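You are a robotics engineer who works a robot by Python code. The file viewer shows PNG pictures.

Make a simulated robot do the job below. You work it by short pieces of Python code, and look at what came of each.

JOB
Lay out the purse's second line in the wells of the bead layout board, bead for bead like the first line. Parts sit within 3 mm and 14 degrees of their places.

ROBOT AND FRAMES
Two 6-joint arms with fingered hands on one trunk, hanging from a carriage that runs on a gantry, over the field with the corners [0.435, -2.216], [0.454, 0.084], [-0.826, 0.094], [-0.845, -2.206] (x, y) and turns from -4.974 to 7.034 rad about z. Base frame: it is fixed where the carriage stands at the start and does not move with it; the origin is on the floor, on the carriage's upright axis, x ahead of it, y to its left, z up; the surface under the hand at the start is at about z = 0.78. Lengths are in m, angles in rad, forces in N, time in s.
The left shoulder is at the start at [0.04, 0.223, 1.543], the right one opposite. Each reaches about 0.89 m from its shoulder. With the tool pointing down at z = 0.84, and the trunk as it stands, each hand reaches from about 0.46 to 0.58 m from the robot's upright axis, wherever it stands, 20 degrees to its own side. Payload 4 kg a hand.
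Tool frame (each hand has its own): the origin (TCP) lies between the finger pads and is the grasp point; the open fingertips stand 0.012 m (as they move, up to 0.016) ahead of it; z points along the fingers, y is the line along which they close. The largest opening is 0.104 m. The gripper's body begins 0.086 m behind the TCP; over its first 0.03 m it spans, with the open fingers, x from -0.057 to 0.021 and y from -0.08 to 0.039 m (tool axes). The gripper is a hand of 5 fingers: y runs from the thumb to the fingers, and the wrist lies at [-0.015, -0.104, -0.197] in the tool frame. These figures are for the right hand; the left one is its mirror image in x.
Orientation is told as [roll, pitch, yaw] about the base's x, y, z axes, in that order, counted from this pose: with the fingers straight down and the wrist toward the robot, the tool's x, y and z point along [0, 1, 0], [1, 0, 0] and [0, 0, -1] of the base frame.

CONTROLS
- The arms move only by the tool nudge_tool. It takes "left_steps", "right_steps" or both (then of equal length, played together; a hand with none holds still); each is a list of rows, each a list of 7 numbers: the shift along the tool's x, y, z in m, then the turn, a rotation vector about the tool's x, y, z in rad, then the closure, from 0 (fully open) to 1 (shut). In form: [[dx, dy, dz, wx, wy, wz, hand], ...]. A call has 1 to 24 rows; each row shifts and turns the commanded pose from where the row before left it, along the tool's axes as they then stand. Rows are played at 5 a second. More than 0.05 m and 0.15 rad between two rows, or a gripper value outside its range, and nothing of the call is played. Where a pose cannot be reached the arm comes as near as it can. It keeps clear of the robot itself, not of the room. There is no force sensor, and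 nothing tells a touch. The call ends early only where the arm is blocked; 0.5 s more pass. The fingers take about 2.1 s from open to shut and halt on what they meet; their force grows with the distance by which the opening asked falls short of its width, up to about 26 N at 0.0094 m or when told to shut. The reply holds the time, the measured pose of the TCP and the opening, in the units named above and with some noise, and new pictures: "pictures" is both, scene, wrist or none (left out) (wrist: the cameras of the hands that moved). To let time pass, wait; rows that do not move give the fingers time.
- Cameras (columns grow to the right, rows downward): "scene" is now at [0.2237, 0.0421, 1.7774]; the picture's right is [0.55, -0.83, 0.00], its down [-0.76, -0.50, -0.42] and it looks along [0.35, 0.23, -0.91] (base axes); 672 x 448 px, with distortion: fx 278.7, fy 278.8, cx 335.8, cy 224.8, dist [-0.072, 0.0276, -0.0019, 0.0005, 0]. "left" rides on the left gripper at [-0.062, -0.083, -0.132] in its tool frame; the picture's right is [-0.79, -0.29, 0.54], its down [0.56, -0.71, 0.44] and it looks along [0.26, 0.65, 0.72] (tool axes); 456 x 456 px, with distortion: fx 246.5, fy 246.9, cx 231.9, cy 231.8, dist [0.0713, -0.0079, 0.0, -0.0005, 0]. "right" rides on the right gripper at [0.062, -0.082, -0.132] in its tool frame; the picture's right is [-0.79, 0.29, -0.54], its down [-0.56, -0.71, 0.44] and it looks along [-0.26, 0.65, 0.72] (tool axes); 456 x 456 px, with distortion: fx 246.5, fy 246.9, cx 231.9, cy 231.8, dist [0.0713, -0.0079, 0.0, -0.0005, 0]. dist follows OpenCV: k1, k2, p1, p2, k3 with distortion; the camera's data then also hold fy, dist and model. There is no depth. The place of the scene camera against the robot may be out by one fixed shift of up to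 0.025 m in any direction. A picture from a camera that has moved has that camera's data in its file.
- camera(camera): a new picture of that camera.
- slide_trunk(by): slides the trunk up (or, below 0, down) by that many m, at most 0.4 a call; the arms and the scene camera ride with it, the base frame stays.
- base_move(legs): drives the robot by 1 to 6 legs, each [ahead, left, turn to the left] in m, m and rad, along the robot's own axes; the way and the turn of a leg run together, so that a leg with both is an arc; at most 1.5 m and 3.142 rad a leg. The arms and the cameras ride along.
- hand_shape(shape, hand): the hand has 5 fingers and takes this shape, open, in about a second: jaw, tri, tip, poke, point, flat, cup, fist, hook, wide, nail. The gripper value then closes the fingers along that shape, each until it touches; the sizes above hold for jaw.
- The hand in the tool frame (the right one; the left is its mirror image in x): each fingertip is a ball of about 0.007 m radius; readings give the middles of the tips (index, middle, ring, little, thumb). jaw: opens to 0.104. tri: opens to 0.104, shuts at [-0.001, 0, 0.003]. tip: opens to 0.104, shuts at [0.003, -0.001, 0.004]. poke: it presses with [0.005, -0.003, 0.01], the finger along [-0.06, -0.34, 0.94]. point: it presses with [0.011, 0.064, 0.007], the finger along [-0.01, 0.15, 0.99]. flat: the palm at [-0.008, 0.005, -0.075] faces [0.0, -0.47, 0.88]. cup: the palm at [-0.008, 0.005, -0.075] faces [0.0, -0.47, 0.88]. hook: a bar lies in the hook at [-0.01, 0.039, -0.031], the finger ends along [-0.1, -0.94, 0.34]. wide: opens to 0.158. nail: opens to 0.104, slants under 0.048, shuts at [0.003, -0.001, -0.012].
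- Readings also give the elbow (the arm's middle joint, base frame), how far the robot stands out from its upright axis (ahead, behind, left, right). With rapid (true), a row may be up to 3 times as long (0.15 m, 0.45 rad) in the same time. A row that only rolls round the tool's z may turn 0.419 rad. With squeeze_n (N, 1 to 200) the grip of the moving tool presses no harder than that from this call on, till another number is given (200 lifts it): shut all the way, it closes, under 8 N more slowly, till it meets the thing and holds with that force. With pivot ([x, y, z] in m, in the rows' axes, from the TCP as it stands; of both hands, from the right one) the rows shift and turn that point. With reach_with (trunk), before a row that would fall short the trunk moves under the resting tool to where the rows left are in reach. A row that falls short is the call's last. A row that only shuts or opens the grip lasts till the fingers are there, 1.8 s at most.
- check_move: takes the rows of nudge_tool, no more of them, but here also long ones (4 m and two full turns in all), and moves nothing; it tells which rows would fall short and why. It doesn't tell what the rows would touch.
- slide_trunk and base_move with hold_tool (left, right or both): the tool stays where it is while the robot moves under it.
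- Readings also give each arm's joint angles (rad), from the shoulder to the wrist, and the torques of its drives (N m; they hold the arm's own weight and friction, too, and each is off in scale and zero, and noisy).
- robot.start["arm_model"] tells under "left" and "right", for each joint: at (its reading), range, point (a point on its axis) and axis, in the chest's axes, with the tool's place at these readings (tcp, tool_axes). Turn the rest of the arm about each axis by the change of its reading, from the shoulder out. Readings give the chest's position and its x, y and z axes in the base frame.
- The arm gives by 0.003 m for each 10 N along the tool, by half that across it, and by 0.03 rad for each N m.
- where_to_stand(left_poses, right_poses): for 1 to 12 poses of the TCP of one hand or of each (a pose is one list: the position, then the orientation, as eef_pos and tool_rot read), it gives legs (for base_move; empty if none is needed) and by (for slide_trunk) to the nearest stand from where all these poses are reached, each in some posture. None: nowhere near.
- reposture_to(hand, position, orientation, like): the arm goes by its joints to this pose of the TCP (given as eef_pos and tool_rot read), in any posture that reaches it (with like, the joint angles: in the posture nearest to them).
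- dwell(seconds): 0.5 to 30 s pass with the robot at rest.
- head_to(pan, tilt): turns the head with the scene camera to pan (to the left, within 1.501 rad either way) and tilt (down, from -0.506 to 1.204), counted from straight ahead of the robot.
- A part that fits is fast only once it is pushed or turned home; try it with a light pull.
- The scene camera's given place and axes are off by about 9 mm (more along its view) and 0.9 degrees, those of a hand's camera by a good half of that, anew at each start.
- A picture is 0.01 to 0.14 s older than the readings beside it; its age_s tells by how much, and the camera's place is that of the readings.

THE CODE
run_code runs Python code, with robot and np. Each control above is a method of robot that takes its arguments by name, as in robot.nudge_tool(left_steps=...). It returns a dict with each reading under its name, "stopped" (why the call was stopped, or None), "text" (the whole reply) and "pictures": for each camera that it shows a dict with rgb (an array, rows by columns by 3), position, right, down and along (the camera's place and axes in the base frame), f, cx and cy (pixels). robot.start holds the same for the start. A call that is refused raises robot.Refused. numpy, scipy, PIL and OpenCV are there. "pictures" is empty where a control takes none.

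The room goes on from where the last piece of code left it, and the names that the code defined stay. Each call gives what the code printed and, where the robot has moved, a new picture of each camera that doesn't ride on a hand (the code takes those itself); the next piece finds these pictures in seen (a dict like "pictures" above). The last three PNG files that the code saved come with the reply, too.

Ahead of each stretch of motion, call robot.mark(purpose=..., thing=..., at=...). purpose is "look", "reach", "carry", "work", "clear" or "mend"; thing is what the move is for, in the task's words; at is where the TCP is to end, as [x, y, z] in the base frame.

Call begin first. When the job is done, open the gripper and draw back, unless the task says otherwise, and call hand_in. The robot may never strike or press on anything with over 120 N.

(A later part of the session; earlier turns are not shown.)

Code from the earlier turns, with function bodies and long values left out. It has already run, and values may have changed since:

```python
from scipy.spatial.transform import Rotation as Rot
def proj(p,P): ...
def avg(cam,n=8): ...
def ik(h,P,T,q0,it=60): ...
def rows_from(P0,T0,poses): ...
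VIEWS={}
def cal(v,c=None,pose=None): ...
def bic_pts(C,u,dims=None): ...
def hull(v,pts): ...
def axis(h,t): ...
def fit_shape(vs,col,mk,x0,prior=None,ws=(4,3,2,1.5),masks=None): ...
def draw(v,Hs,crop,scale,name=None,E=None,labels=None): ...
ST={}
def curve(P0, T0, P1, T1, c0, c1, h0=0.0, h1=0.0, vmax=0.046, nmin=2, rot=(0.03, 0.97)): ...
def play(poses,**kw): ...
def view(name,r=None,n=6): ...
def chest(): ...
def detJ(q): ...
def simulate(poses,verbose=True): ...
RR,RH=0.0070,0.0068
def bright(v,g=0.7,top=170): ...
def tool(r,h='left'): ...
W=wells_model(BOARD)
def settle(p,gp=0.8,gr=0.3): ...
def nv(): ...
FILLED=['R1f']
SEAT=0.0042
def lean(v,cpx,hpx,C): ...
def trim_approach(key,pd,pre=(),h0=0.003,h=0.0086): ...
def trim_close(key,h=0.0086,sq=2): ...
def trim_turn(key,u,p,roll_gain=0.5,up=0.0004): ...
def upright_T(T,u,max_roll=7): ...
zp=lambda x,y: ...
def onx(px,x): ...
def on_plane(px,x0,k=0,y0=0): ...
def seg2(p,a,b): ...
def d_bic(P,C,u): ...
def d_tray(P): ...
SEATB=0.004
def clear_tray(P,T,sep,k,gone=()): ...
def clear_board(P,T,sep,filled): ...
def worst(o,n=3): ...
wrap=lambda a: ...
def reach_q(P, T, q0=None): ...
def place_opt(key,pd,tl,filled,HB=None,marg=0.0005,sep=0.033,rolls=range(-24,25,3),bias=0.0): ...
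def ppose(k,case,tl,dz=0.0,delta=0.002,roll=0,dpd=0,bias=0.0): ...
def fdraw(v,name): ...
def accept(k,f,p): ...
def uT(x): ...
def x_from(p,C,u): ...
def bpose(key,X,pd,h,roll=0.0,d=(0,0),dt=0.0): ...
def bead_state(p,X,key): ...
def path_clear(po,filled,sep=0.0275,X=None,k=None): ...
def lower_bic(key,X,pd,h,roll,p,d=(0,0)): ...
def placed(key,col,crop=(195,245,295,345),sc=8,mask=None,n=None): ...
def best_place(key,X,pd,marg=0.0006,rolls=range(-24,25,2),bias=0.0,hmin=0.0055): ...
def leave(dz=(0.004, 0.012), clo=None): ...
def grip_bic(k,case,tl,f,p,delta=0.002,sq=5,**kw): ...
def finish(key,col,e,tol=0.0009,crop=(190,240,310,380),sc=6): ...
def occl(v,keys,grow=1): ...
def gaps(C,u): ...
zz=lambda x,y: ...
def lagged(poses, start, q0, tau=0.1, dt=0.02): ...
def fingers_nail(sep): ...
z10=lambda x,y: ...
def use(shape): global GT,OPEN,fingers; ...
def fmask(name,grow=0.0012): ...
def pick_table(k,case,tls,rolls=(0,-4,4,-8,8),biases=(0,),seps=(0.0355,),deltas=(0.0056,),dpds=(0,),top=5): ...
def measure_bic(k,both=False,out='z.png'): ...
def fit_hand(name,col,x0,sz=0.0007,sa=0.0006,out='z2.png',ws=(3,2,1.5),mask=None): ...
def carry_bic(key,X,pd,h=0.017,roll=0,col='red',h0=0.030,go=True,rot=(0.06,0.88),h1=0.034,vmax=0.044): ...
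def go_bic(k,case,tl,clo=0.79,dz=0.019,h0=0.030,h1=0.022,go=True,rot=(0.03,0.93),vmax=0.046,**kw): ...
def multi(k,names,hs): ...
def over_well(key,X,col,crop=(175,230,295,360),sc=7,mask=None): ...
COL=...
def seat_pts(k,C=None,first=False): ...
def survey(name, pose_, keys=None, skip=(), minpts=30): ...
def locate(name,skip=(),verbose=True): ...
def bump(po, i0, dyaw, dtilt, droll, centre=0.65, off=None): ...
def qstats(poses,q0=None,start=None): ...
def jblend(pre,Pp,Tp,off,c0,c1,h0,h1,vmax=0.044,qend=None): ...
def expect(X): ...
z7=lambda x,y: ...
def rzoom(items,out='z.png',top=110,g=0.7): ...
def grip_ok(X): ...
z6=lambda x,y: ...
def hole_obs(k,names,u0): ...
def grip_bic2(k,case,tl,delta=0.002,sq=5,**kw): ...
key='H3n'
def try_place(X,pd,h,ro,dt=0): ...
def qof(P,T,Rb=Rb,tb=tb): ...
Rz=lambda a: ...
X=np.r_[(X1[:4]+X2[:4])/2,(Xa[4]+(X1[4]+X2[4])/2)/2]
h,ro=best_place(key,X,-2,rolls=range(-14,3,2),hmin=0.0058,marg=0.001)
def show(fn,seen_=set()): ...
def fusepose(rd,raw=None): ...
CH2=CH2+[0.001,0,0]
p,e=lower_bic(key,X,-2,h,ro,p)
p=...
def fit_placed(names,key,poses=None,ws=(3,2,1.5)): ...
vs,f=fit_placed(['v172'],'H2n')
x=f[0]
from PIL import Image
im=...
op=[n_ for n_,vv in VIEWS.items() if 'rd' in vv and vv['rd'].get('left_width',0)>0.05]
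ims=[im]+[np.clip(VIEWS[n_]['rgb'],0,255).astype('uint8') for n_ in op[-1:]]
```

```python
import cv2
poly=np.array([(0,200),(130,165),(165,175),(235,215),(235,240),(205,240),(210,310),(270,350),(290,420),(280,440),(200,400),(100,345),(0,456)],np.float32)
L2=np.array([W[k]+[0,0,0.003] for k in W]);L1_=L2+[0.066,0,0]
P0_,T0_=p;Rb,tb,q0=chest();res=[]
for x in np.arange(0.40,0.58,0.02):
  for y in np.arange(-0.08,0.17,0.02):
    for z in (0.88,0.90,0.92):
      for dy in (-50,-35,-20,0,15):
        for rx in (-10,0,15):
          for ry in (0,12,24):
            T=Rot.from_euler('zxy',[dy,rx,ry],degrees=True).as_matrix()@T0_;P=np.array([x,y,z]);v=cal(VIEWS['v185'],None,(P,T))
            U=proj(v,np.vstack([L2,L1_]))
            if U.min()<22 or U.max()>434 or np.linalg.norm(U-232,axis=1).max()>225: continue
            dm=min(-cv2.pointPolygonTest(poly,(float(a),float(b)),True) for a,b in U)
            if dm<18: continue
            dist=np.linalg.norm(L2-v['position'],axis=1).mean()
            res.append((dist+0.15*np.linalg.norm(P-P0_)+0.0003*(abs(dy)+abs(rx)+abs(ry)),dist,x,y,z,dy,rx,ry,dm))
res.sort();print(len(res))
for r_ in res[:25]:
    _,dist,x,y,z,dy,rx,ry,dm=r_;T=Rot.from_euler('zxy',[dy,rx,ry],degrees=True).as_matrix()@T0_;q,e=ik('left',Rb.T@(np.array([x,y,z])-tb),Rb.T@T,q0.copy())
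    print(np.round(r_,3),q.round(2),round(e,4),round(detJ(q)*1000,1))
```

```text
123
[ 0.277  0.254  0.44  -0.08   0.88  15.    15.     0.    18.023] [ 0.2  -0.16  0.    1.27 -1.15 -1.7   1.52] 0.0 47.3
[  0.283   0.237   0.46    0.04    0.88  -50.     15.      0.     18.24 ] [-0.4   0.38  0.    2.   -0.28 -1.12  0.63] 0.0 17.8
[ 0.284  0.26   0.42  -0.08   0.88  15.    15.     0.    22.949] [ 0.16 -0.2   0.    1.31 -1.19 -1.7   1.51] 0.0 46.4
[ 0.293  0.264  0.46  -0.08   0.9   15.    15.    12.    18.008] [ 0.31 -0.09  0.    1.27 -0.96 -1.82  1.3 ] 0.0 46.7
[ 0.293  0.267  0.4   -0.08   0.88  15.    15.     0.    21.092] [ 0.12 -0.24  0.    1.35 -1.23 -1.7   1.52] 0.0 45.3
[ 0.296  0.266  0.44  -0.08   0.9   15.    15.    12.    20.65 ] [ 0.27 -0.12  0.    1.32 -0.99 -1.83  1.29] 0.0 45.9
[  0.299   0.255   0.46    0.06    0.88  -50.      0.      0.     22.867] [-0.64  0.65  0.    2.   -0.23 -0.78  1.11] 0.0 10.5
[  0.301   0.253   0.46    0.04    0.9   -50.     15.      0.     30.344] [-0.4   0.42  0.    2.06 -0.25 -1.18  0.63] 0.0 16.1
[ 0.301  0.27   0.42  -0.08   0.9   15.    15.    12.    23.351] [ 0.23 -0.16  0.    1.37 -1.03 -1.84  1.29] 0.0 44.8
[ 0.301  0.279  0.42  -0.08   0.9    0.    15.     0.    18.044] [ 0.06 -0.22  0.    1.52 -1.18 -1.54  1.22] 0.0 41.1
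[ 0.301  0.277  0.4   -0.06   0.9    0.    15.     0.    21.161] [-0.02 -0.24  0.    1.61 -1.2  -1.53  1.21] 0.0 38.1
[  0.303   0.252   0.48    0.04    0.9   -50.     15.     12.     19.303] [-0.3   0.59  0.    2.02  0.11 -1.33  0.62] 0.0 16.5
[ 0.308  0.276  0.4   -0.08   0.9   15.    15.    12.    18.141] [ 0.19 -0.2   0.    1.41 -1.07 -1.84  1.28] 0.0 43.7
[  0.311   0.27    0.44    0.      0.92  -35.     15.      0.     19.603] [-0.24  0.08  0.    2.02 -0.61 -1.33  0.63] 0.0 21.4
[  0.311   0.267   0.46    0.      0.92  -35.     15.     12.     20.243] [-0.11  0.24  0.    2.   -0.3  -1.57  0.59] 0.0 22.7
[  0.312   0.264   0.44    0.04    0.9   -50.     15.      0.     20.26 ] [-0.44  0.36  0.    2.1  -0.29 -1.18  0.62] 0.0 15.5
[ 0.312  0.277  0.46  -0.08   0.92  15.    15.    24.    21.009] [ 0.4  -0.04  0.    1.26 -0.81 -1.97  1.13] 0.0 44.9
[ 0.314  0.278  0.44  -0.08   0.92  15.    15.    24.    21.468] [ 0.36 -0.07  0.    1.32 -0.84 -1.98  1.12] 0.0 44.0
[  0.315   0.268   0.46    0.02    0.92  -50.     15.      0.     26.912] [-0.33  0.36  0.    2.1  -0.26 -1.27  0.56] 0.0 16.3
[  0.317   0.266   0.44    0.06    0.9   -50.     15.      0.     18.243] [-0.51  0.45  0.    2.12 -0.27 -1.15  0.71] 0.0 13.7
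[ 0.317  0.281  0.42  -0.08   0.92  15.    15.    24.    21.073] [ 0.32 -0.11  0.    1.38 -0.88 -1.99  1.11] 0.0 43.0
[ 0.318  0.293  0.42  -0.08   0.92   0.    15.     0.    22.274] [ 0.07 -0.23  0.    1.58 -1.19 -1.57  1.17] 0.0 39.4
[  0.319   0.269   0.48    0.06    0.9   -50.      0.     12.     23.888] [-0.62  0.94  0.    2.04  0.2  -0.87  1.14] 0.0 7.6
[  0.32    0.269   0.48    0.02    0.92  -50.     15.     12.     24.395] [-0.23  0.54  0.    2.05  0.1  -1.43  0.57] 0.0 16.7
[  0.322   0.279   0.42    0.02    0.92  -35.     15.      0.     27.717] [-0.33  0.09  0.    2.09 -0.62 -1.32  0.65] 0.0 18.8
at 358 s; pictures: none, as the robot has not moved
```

```python
settle(p,0.5)
Pe=np.array([0.43,0.015,0.92]);Te=Rot.from_euler('zxy',[-35,15,0],degrees=True).as_matrix()@T0_
pre=leave();po=pre+curve(pre[-1][0],pre[-1][1],Pe,Te,0.82,0.82,h0=0.05,h1=0.0,rot=(0.1,0.97),vmax=0.03)
po=[(a,b,float(0.82*(1-np.clip((a[2]-0.830)/0.075,0,1)))) for a,b,c in po]
simulate(po);print(path_clear(po,FILLED,0.036))
for a,b,c in po: print(a.round(3),round(c,2))
print(robot.check_move(left_steps=rows_from(*ST['cmd'],po))['text'][:400])
```

```text
sim n 11 err 0.0000 maxdq 0.18 lim/det [ 0.28 19.68] True
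[4.4, 11.4, 16.6, 31.7, 54.1, 69.6, 81.4, 93.2, 103.5, 113.3, 118.0]
[ 0.463 -0.121  0.802] 0.82
[ 0.462 -0.121  0.81 ] 0.82
[ 0.462 -0.121  0.817] 0.82
[ 0.461 -0.116  0.835] 0.77
[ 0.457 -0.1    0.856] 0.54
[ 0.452 -0.078  0.871] 0.37
[ 0.446 -0.053  0.884] 0.23
[ 0.44  -0.029  0.895] 0.11
[ 0.435 -0.005  0.907] 0.0
[0.431 0.01  0.916] 0.0
[0.43  0.015 0.92 ] 0.0
every row is in reach
left fingertips at the last pose, as now bent (base frame): [[0.441, 0.002, 0.93], [0.418, 0.012, 0.968], [0.415, 0.026, 0.979], [0.413, 0.04, 0.989], [0.409, 0.014, 0.93]]
at 358 s; pictures: scene
```

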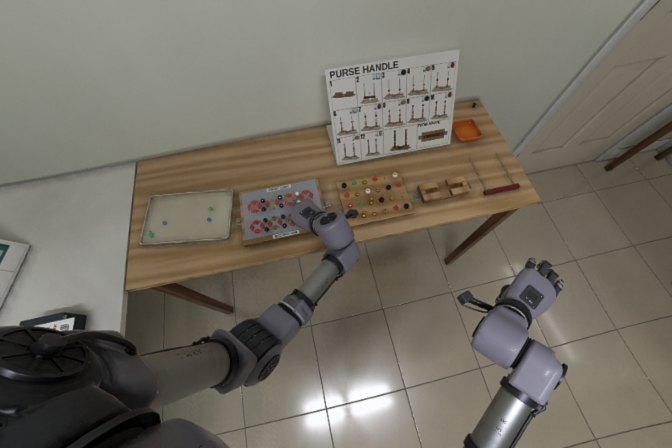

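```python
robot.mark(purpose='clear',thing='bead layout board with the finished second line',at=[float(t) for t in Pe])
r=play(po);print([l for l in r['text'].split('\n') if 'reach' in l],r['left_fingertips'])
nF=nv();view(nF,n=16)
im=np.clip(VIEWS[nF]['rgb'],0,255).astype('uint8')
Image.fromarray(im).resize((1368,1368),Image.LANCZOS).save('z.png')
```

```text
t 360.5 stop None pos [0.4293 0.0144 0.9199] yaw -9.2 err mm [-0.7 -0.6 -0.1] mrad [-2. -0.  2.] w 0.0885
[] [[-0.009, 0.0489, 0.0049], [0.01, -0.0041, -0.0476], [0.0261, -0.0076, -0.0557], [0.0424, -0.0102, -0.0624], [-0.0004, -0.0516, 0.003]]
at 361 s; pictures: scene, z.png
```

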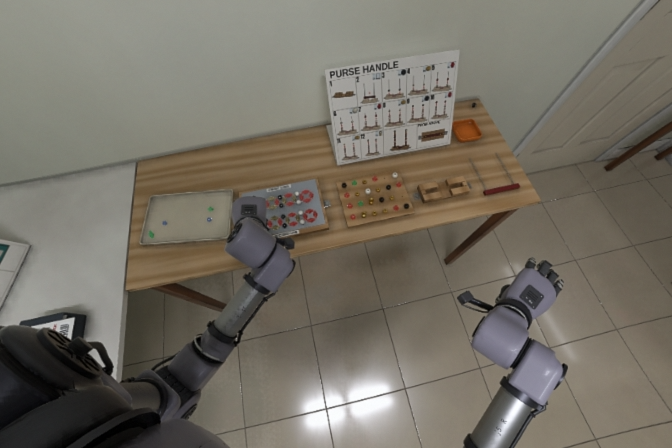

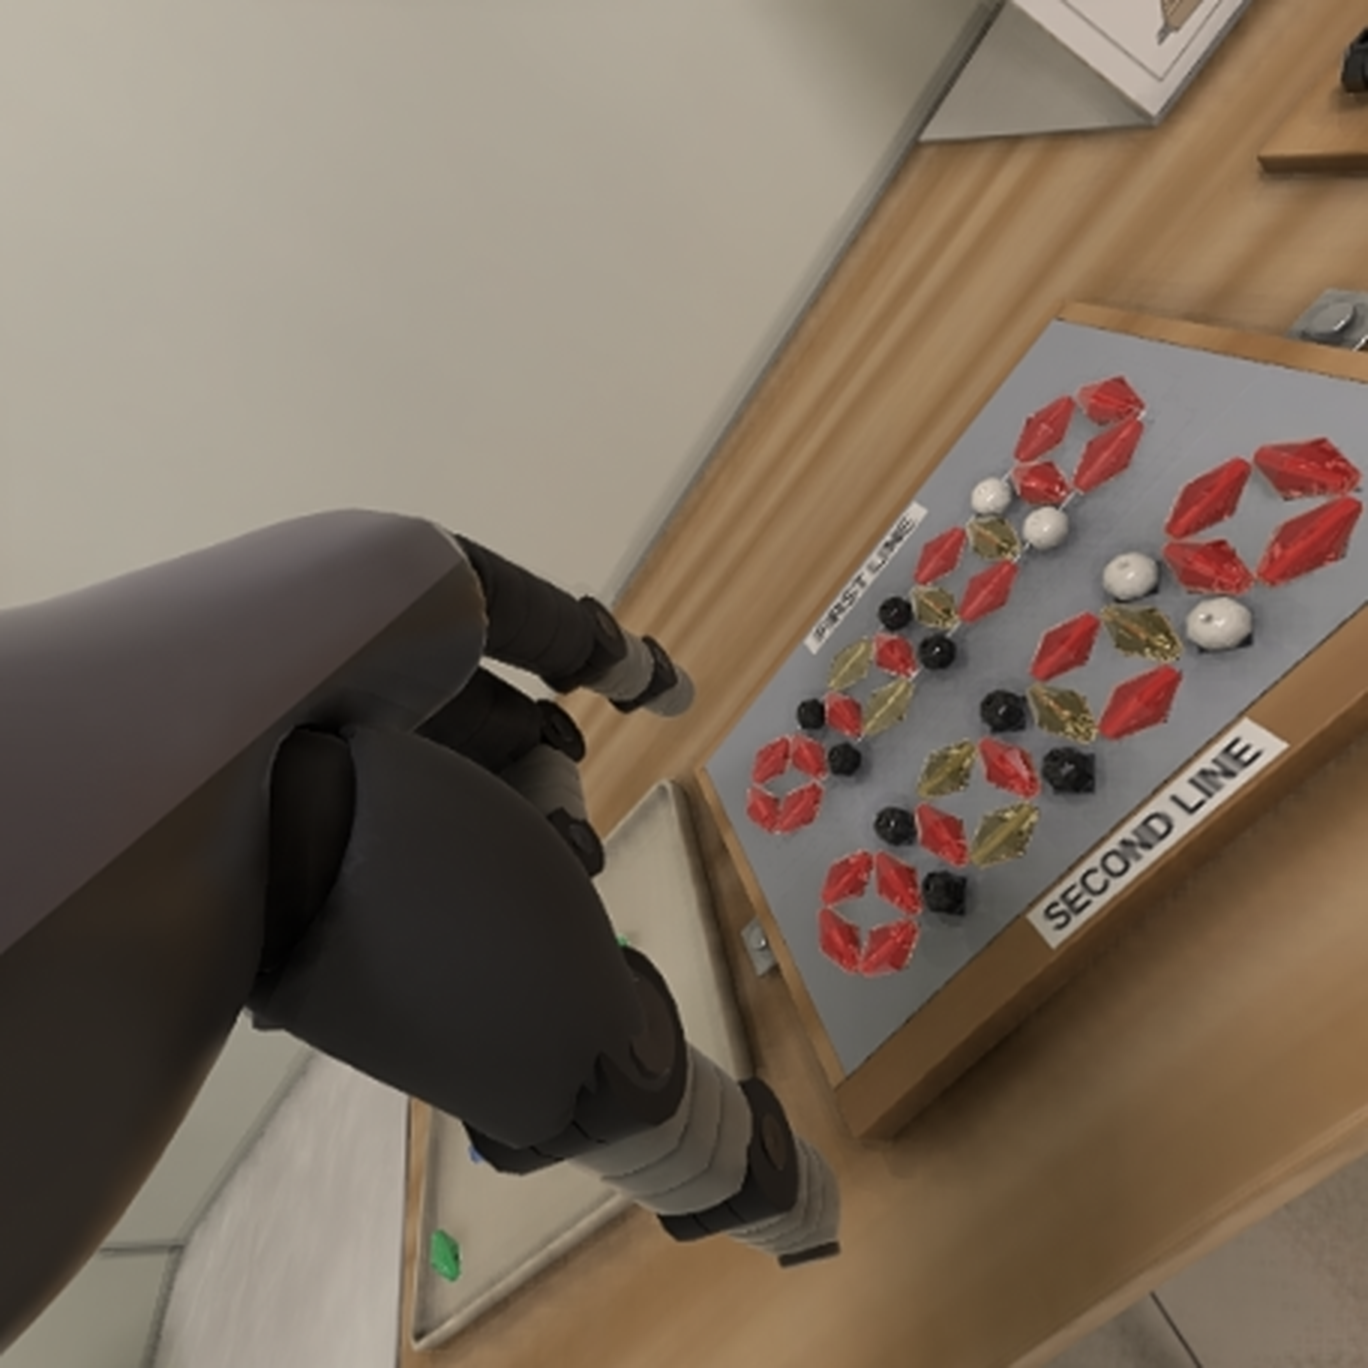

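```python
print(len(FILLED))
pF=locate(nF,FILLED);VIEWS[nF]['pose']=pF;v=cal(VIEWS[nF],None,pF)
for k in sorted(FILLED,key=lambda k:(k[1],k[0])):
    C=W[k]+[0,0,SEAT if k[0]=='R' else SEATB]
    near=[j for j in FILLED if j!=k and np.linalg.norm(W[j]-C)<0.036]
    m=occl(v,near,1)
    if k[0]=='R':
        f=fit_shape([v],COL[k],lambda x:seat_pts(k,np.r_[x,C[2]]),C[:2],ws=(3,2,1.5),masks=[m]);print(k,COL[k],'off mm',((f[0]-C[:2])*1000).round(1),'rms %.2f'%f[1],f[2])
    else:
        h0=np.pi/2 if k[0]=='H' else 0
        f=fit_shape([v],COL[k],lambda x:bic_pts(np.r_[x[:2],C[2]],axis(x[2],0)),[*C[:2],h0],ws=(3,2,1.5),masks=[m]);print(k,COL[k],'off mm',((f[0][:2]-C[:2])*1000).round(1),'yaw %.1f'%np.degrees(f[0][2]-h0),'rms %.2f'%f[1],f[2])
draw(bright(v),[hull(v,seat_pts(k,W[k]+[0,0,SEAT if k[0]=='R' else SEATB])) for k in FILLED],(240,110,456,335),6,'z.png')
```

```text
22
v186 wells 0 beads 20 true-read mm/mrad [-1.1  0.1  0.3  0.   0.1 -0.2] res 0.48
H0f red off mm [0.  0.4] yaw -1.6 rms 0.27 44
H0n red off mm [-0.1  0. ] yaw -1.3 rms 0.29 43
R0f black off mm [-0.3 -0.2] rms 0.49 45
R0n black off mm [ 0.  -0.2] rms 0.71 46
V0l red off mm [0.1 0.1] yaw 1.0 rms 0.28 44
V0r red off mm [-0.7 -0.2] yaw -2.9 rms 0.27 29
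H1f gold off mm [ 0.1 -0.1] yaw -4.2 rms 0.54 44
H1n gold off mm [-0.3  0.1] yaw 0.2 rms 0.41 46
R1f black off mm [-0.2 -0.2] rms 0.63 54
R1n black off mm [-0.3 -0.4] rms 0.65 56
V1l red off mm [-0.   0.1] yaw -2.1 rms 0.30 36
V1r red off mm [-0.4 -0.5] yaw -3.2 rms 0.33 42
H2f red off mm [-0.2 -0.1] yaw -0.4 rms 0.29 48
H2n red off mm [-0.3  0.3] yaw -0.3 rms 0.33 48
R2f white off mm [ 0.9 -0.2] rms 0.26 56
R2n white off mm [ 0.5 -0.4] rms 0.24 50
V2l gold off mm [0.  0.2] yaw 1.0 rms 0.44 43
V2r gold off mm [ 0.  -0.3] yaw -0.7 rms 0.62 43
H3f red off mm [-0.2 -0. ] yaw 0.2 rms 0.33 48
H3n red off mm [-0.1  0.6] yaw -2.3 rms 0.36 42
V3l red off mm [-0.1  0.3] yaw 1.4 rms 0.40 40
V3r red off mm [0.2 0.1] yaw -1.6 rms 0.32 41
at 361 s; pictures: z.png
```

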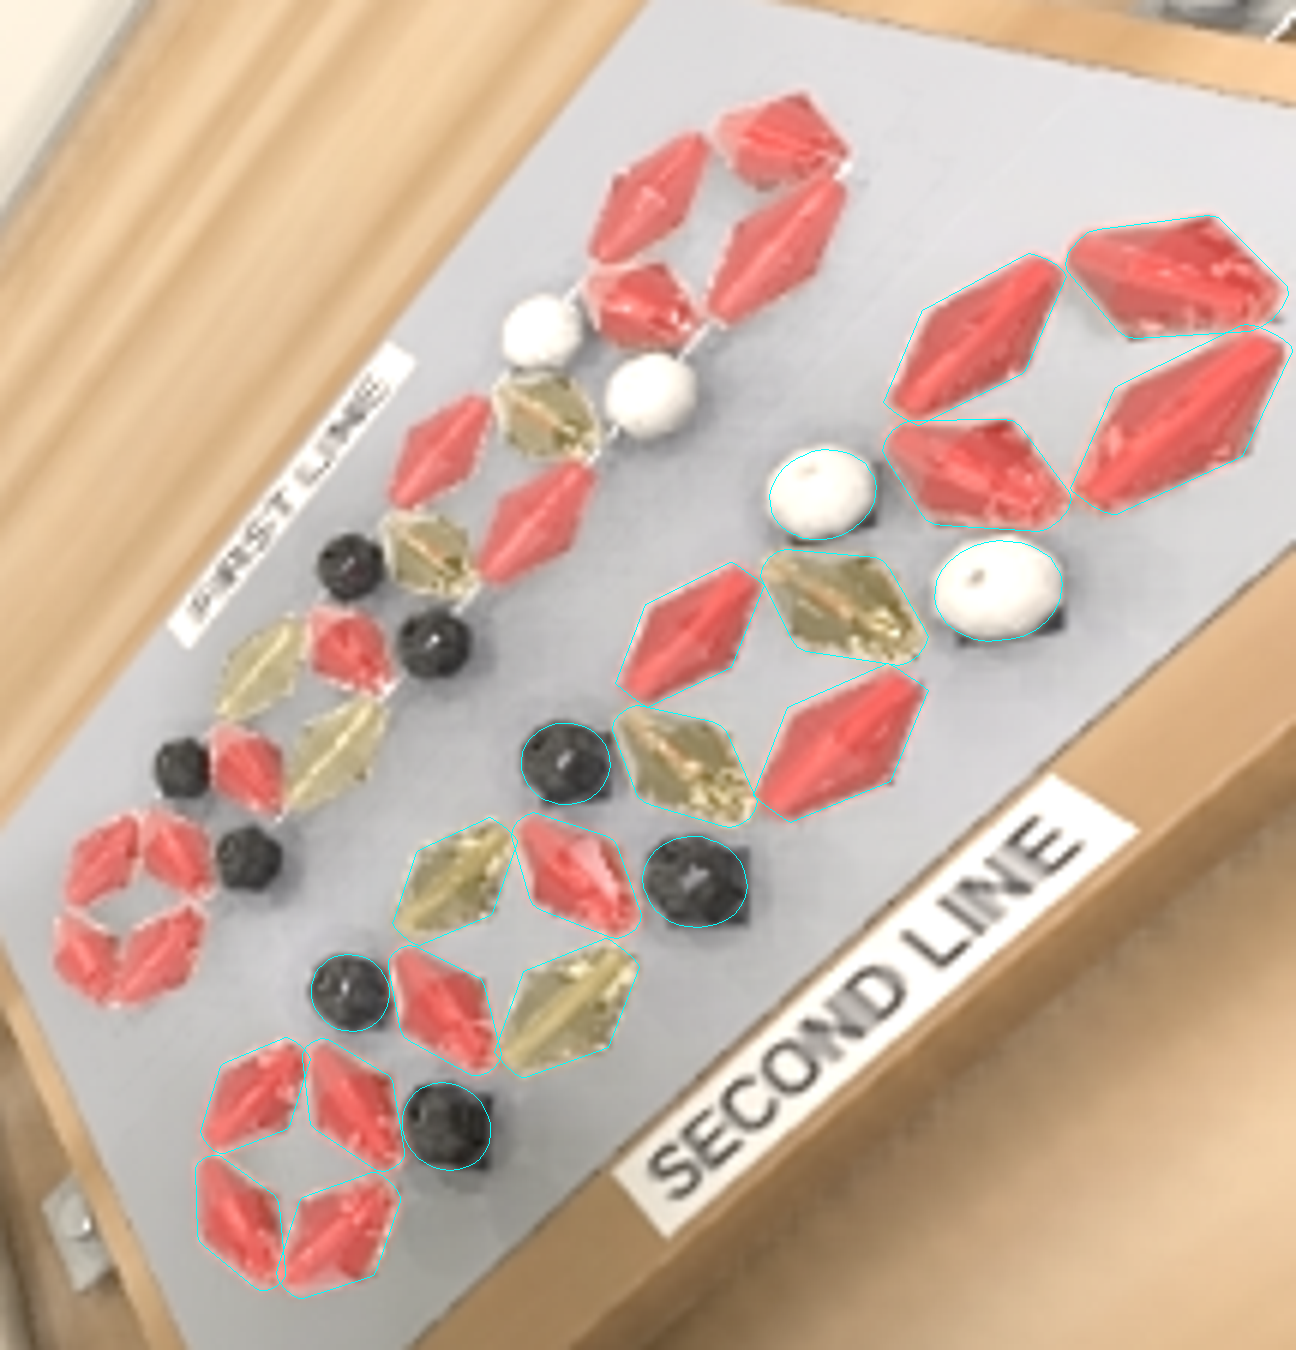

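```python
def tile(v,C,hw=17,sc=9,gain=1.0):
    u=proj(v,C)[0];im=np.clip(v['rgb']*gain,0,255).astype(np.float32)
    t=cv2.getRectSubPix(im,(2*hw+1,2*hw+1),(float(u[0]),float(u[1])));t=cv2.resize(t,None,fx=sc,fy=sc,interpolation=cv2.INTER_CUBIC)
    return np.clip(t,0,255).astype('uint8')
rows=[]
for dx in (0.066,0):
    rows.append(np.hstack([tile(v,W[k]+[dx,0,SEAT],hw=13,sc=9,gain=(1.0 if COL[k]=='white' else 3.0)) for k in ('R0f','R0n','R1f','R1n','R2f','R2n')]))
Image.fromarray(np.vstack(rows)).save('z.png')
s=avg('scene',8);s0=robot.start['pictures']['scene']
a=Image.fromarray(np.clip(s['rgb'],0,255).astype('uint8')).crop((120,40,560,300)).resize((1320,780),Image.LANCZOS)
a.save('z2.png');Image.fromarray(np.clip(s0['rgb'],0,255).astype('uint8')).resize((1344,896),Image.LANCZOS).save('z3.png')
```

```text
at 361 s; pictures: z.png, z2.png, z3.png
```

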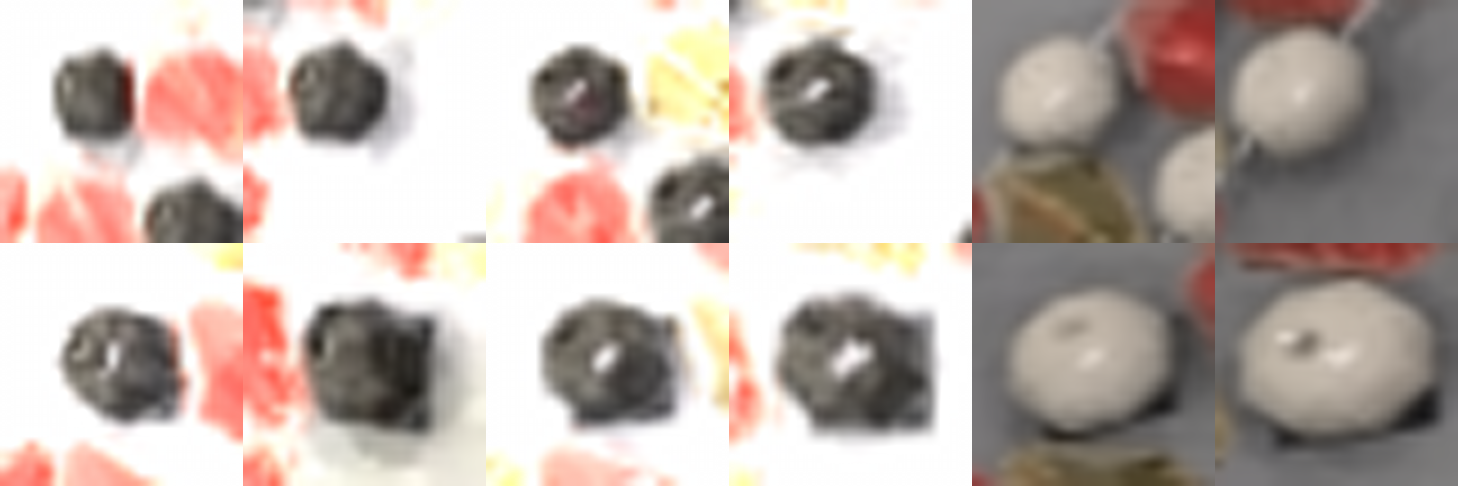

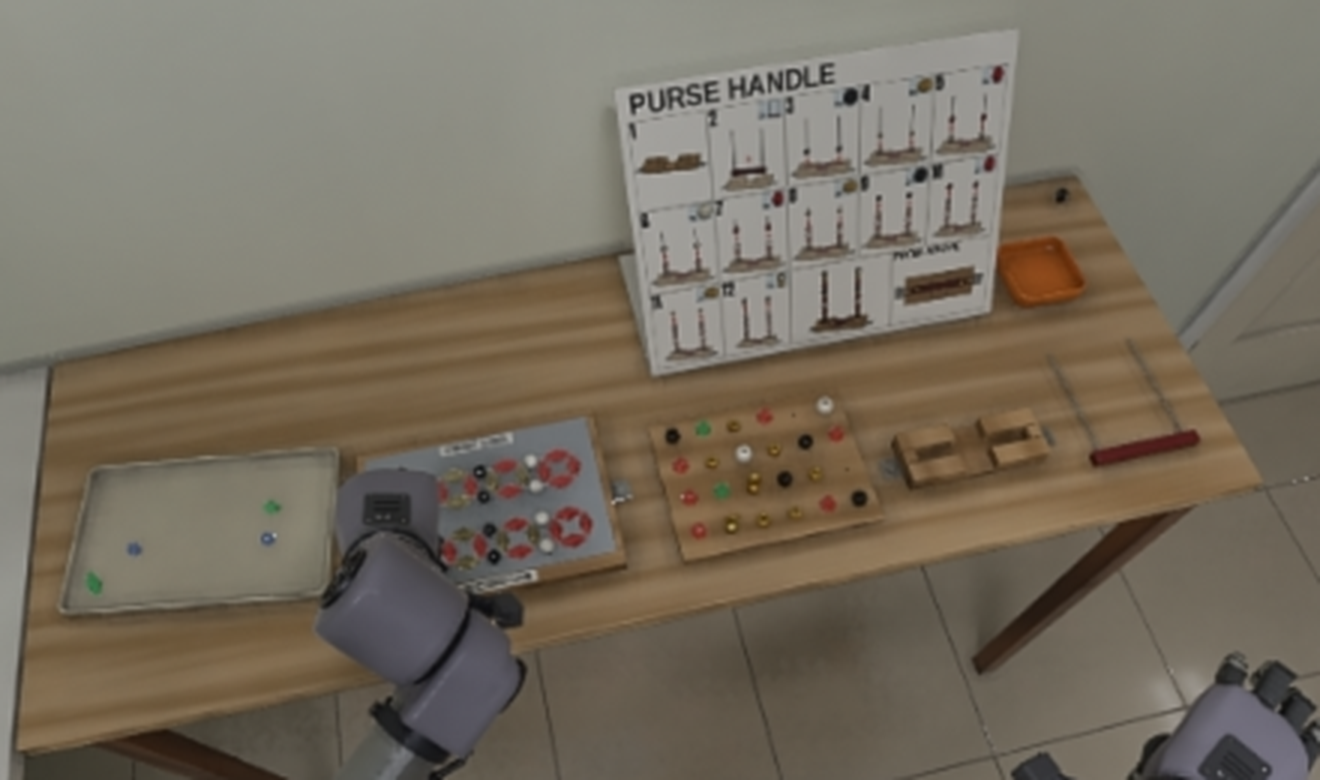

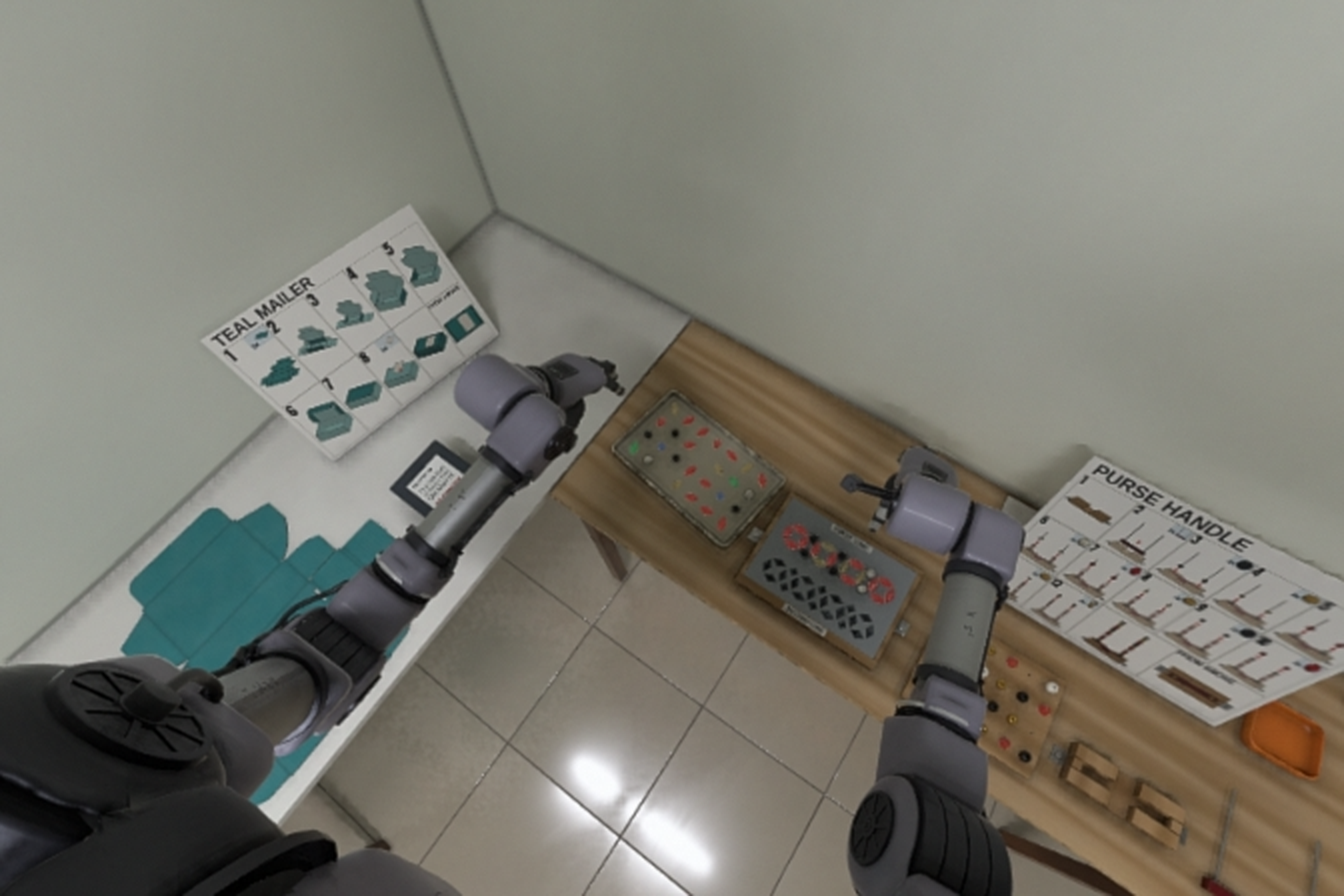

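```python
from scipy import ndimage as ndi
print(RR,RH,SEAT)
def hole_lean(n,C,fitc=True):
    v=cal(VIEWS[n],None,VIEWS[n]['pose'])
    if fitc:
        f=fit_shape([v],'white',lambda x:seat_pts('R2f',np.r_[x,C[2]]),C[:2],ws=(4,3,2,1.5),masks=[fmask(n)]);C=np.r_[f[0],C[2]]
    g=v['rgb'].astype(float).mean(2);u0=proj(v,C+[0,0,RR*0.98])[0]
    # sample the top cap of the bead
    a=np.linspace(-0.6,0.6,61);A,Bq=np.meshgrid(a,a);ok=A**2+Bq**2<0.36;N_=np.dstack([A,Bq,np.sqrt(np.clip(1-A**2-Bq**2,0,1))])
    vd=v['position']-C;vd/=np.linalg.norm(vd);ok&=(N_@vd>0.3)
    U=proj(v,C+RR*0.985*N_.reshape(-1,3));I=ndi.map_coordinates(g,[U[:,1],U[:,0]],order=3).reshape(A.shape)
    D_=np.c_[np.ones(ok.sum()),A[ok],Bq[ok],A[ok]**2,Bq[ok]**2,A[ok]*Bq[ok]];w=np.ones(ok.sum())
    for _ in range(6):
        c_=np.linalg.lstsq(D_*w[:,None],I[ok]*w,rcond=None)[0];rs=I[ok]-D_@c_;w=1/(1+(rs/2.5)**2)
    R_=np.zeros_like(I);R_[ok]=-rs;Rs=ndi.gaussian_filter(R_,2.5);i,j=np.unravel_index(np.argmax(Rs*ok*(A**2+Bq**2<0.2)),A.shape)
    m=((A-A[i,j])**2+(Bq-Bq[i,j])**2<0.26**2)&ok;w=np.clip(R_-0.3*R_[m].max(),0,None)*m;x_,y_=(A*w).sum()/w.sum(),(Bq*w).sum()/w.sum()
    return np.degrees(np.arcsin([x_,y_])),np.degrees(np.arcsin(np.hypot(x_,y_))),R_[m].max(),np.degrees(np.arccos(vd[2])),vd[:2]
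for n in ('v180','v182','v186'):
    for nm,C in (('R2f',W['R2f']+[0,0,SEAT]),('R2n',W['R2n']+[0,0,SEAT]),('first f',W['R2f']+[0.066,0,SEAT]),('first n',W['R2n']+[0.066,0,SEAT])):
        try:
            o=hole_lean(n,C);print(n,nm,'lean xy',o[0].round(1),'total %.1f contrast %.0f view angle %.0f'%o[1:4],o[4].round(2))
        except Exception as ex: print(n,nm,ex)
```

```text
0.007 0.0068 0.0042
v180 R2f lean xy [ -5.  -14.5] total 15.4 contrast 54 view angle 39 [-0.38 -0.51]
v180 R2n lean xy [-7.6  4.7] total 8.9 contrast 46 view angle 35 [-0.22 -0.53]
v180 first f lean xy [ 9.5 19.4] total 21.8 contrast 19 view angle 50 [-0.64 -0.43]
v180 first n lean xy [2.9 0.3] total 2.9 contrast 26 view angle 45 [-0.54 -0.47]
v182 R2f lean xy [ -6.1 -15.2] total 16.4 contrast 64 view angle 39 [-0.38 -0.5 ]
v182 R2n lean xy [-6.6  7.6] total 10.1 contrast 38 view angle 34 [-0.21 -0.52]
v182 first f lean xy [ 21.3 -21. ] total 30.7 contrast 9 view angle 49 [-0.63 -0.41]
v182 first n lean xy [-2.7  7. ] total 7.5 contrast 20 view angle 45 [-0.54 -0.46]
v186 R2f lean xy [-10.1  -7.7] total 12.8 contrast 38 view angle 39 [-0.62  0.1 ]
v186 R2n lean xy [-11.2   8.1] total 13.9 contrast 77 view angle 33 [-0.54  0.11]
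v186 first f lean xy [-7.7 14.1] total 16.1 contrast 19 view angle 49 [-0.75  0.09]
v186 first n lean xy [-8.9 -5.8] total 10.7 contrast 14 view angle 45 [-0.7   0.09]
at 361 s; pictures: none, as the robot has not moved
```

```python
import re
names=[n for n in VIEWS if re.fullmatch(r'v\d+',n) and 'rd' in VIEWS[n]]
obs=[]
tg={'R2f':W['R2f']+[0,0,SEAT],'R2n':W['R2n']+[0,0,SEAT],'1f':W['R2f']+[0.066,0,SEAT],'1n':W['R2n']+[0.066,0,SEAT]}
for n in names:
    vv=VIEWS[n]
    had='pose' in vv
    ps=vv['pose'] if had else tool(vv['rd'])
    v_=cal(vv,None,ps)
    for nm,C in tg.items():
        d_=C-v_['position']
        if d_@v_['along']<0.05 or np.linalg.norm(d_)>0.26: continue
        u=proj(v_,C)[0]
        if u.min()<20 or u.max()>436 or np.linalg.norm(u-232)>215: continue
        fm=fmask(n);iu=u.astype(int)
        if fm[iu[1]-10:iu[1]+11,iu[0]-10:iu[0]+11].any(): continue
        px=v_['rgb'][iu[1]-4:iu[1]+5,iu[0]-4:iu[0]+5].reshape(-1,3).mean(0)
        if px.min()<140 or px.max()-px.min()>45: continue
        if not had: vv['pose']=ps
        try:
            o=hole_lean(n,C);obs.append((nm,n,*o[0],o[2],o[3],*o[4],np.linalg.norm(d_)))
        except Exception as ex: pass
        if not had: del vv['pose']
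for o in sorted(obs,key=lambda o:(o[0],int(o[1][1:]))): print(o[0],o[1],np.round(o[2:],2))
```

```text
1f v12 [-11.42  -2.32  20.45  55.85  -0.82   0.14   0.2 ]
1f v16 [-8.43 -1.16 15.54 46.75 -0.69  0.23  0.22]
1f v21 [-10.25  -0.74  34.29  44.55  -0.69   0.13   0.21]
1f v22 [-10.59  -2.27  31.19  43.55  -0.68   0.13   0.21]
1f v30 [-9.89 -1.28 27.58 41.09 -0.64 -0.16  0.18]
1f v64 [26.18 12.66 43.93 38.9  -0.6  -0.17  0.17]
1f v65 [29.09 10.13 28.82 39.11 -0.61 -0.18  0.17]
1f v66 [29.05 10.18 27.   39.11 -0.61 -0.18  0.17]
1n v12 [-9.22 -2.82 31.35 49.91 -0.75  0.16  0.17]
1n v16 [-10.88   0.37  35.38  40.88  -0.6    0.25   0.2 ]
1n v17 [-9.82 -3.95 43.47 40.72 -0.6   0.25  0.2 ]
1n v20 [-10.12   0.31  43.77  36.89  -0.58   0.15   0.19]
1n v21 [-8.27 -1.64 47.97 37.87 -0.6   0.15  0.19]
1n v22 [-9.77  2.13 46.49 36.85 -0.58  0.14  0.19]
1n v23 [-8.57  0.74 45.23 36.19 -0.57  0.14  0.2 ]
1n v24 [-8.24  0.11 42.81 36.41 -0.59 -0.02  0.2 ]
1n v26 [-10.88   5.52  32.85  44.64  -0.7   -0.04   0.17]
1n v64 [-6.65 -0.91 80.52 31.22 -0.48 -0.2   0.15]
1n v65 [-6.6  -0.62 85.96 31.45 -0.48 -0.2   0.15]
1n v66 [-6.74 -0.81 82.9  31.46 -0.48 -0.2   0.15]
1n v104 [-12.71   3.98  52.49  50.27  -0.43   0.64   0.26]
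R2f v89 [-8.32  0.87 37.01 51.45 -0.77  0.15  0.18]
R2f v90 [-14.68 -15.5   24.93  51.74  -0.77   0.14   0.18]
R2f v91 [-15.9  -13.3   28.96  50.33  -0.71   0.29   0.19]
R2f v92 [-18.68 -12.45  18.94  50.88  -0.72   0.29   0.19]
R2f v93 [-17.46  -8.56  29.04  50.89  -0.72   0.29   0.19]
R2f v94 [-14.6  -12.83  27.2   50.78  -0.72   0.29   0.19]
R2f v104 [-14.5   -1.56  22.51  47.01  -0.29   0.67   0.25]
R2f v105 [-13.48  -0.41  25.68  48.58  -0.27   0.7    0.24]
R2f v106 [-13.59  -1.46  28.58  48.45  -0.27   0.7    0.24]
R2f v109 [-14.33  -7.78  20.07  49.97  -0.56   0.52   0.22]
R2f v110 [-17.85  -5.49  27.28  51.42  -0.56   0.54   0.22]
R2f v111 [-17.76  -5.59  27.74  51.43  -0.57   0.54   0.22]
R2f v114 [-14.31  -8.72  43.1   41.04  -0.4    0.52   0.21]
R2f v115 [-13.84  -7.89  29.91  42.72  -0.38   0.56   0.21]
R2f v116 [-15.2   -9.26  48.33  42.68  -0.38   0.56   0.21]
R2f v140 [ -8.01 -10.21  96.9   24.45  -0.36  -0.21   0.13]
R2f v150 [-10.99  -9.38  40.4   41.06  -0.61   0.24   0.19]
R2f v151 [-12.74  -7.19  36.05  43.    -0.63   0.27   0.18]
R2f v152 [-12.38  -9.42  34.01  42.83  -0.63   0.27   0.18]
R2f v166 [ -5.14 -10.67 101.86  19.58  -0.22  -0.25   0.15]
R2f v167 [ -5.33 -11.42  90.34  19.8   -0.23  -0.25   0.15]
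R2n v89 [-13.53   6.87  60.29  44.26  -0.68   0.18   0.16]
R2n v90 [-12.54   3.44  35.89  44.51  -0.68   0.16   0.16]
R2n v91 [-13.19   6.05  55.81  43.95  -0.61   0.33   0.17]
R2n v92 [-14.48   7.36  62.93  44.58  -0.62   0.33   0.17]
R2n v93 [-12.94   7.03  60.14  44.53  -0.62   0.33   0.17]
R2n v94 [-13.41   8.01  56.6   44.47  -0.62   0.33   0.17]
R2n v98 [-11.15  13.3   75.8   51.69  -0.19   0.76   0.26]
R2n v99 [-12.73  13.01  59.19  54.6   -0.19   0.79   0.26]
R2n v100 [-12.75  11.65  80.98  54.59  -0.18   0.79   0.26]
R2n v101 [-12.36  11.98  82.19  54.56  -0.18   0.79   0.26]
R2n v104 [-12.54  11.9   71.21  45.38  -0.17   0.69   0.24]
R2n v105 [-10.96  12.11  53.03  47.14  -0.15   0.72   0.24]
R2n v106 [-11.15  11.87  71.44  46.96  -0.15   0.72   0.23]
R2n v109 [-13.37  11.46  56.62  46.08  -0.45   0.56   0.21]
R2n v110 [-11.76   9.88  61.21  47.57  -0.45   0.58   0.2 ]
R2n v111 [-14.19   8.63  74.17  47.59  -0.45   0.58   0.2 ]
R2n v114 [-10.4   11.04  93.99  37.45  -0.26   0.55   0.2 ]
R2n v115 [-10.87  13.85  91.28  39.5   -0.24   0.59   0.2 ]
R2n v116 [-11.5   13.39  82.93  39.47  -0.24   0.59   0.2 ]
R2n v119 [ -8.97  10.07 139.58  24.25  -0.29   0.29   0.19]
R2n v120 [ -9.06  10.51 128.62  24.23  -0.28   0.3    0.18]
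R2n v121 [ -9.78  10.35 124.76  24.29  -0.28   0.3    0.18]
R2n v124 [-15.18   9.68  89.53  34.36  -0.5    0.27   0.17]
R2n v125 [-15.16   9.75  90.43  34.36  -0.5    0.27   0.17]
R2n v126 [-11.51  12.9   93.15  44.97  -0.37   0.6    0.2 ]
R2n v127 [-11.29  13.88  68.19  48.44  -0.39   0.64   0.18]
R2n v128 [-13.59  11.44  65.37  48.48  -0.39   0.64   0.18]
R2n v129 [-12.6   11.62  77.09  45.99  -0.38   0.61   0.19]
R2n v130 [ -9.16  11.36 133.58  26.66  -0.24   0.38   0.17]
R2n v131 [ -8.73  10.85 131.39  27.98  -0.23   0.41   0.16]
R2n v132 [ -8.36  11.63 133.98  27.87  -0.23   0.41   0.16]
R2n v135 [-10.14   7.39 109.03  15.03  -0.25   0.06   0.16]
R2n v136 [ -9.51   6.25 117.99  16.5   -0.28   0.06   0.15]
R2n v137 [ -9.59   7.31 121.22  16.41  -0.28   0.05   0.15]
R2n v150 [-11.5    8.04 111.41  33.64  -0.49   0.27   0.17]
R2n v151 [-11.93   8.88 124.    35.67  -0.5    0.3    0.16]
R2n v152 [-11.32   8.33 113.29  35.49  -0.5    0.3    0.16]
R2n v186 [-11.22   8.15  77.02  33.15  -0.54   0.11   0.26]
at 361 s; pictures: none, as the robot has not moved
```

Request:
hand_in()

```text
Handed in.
```

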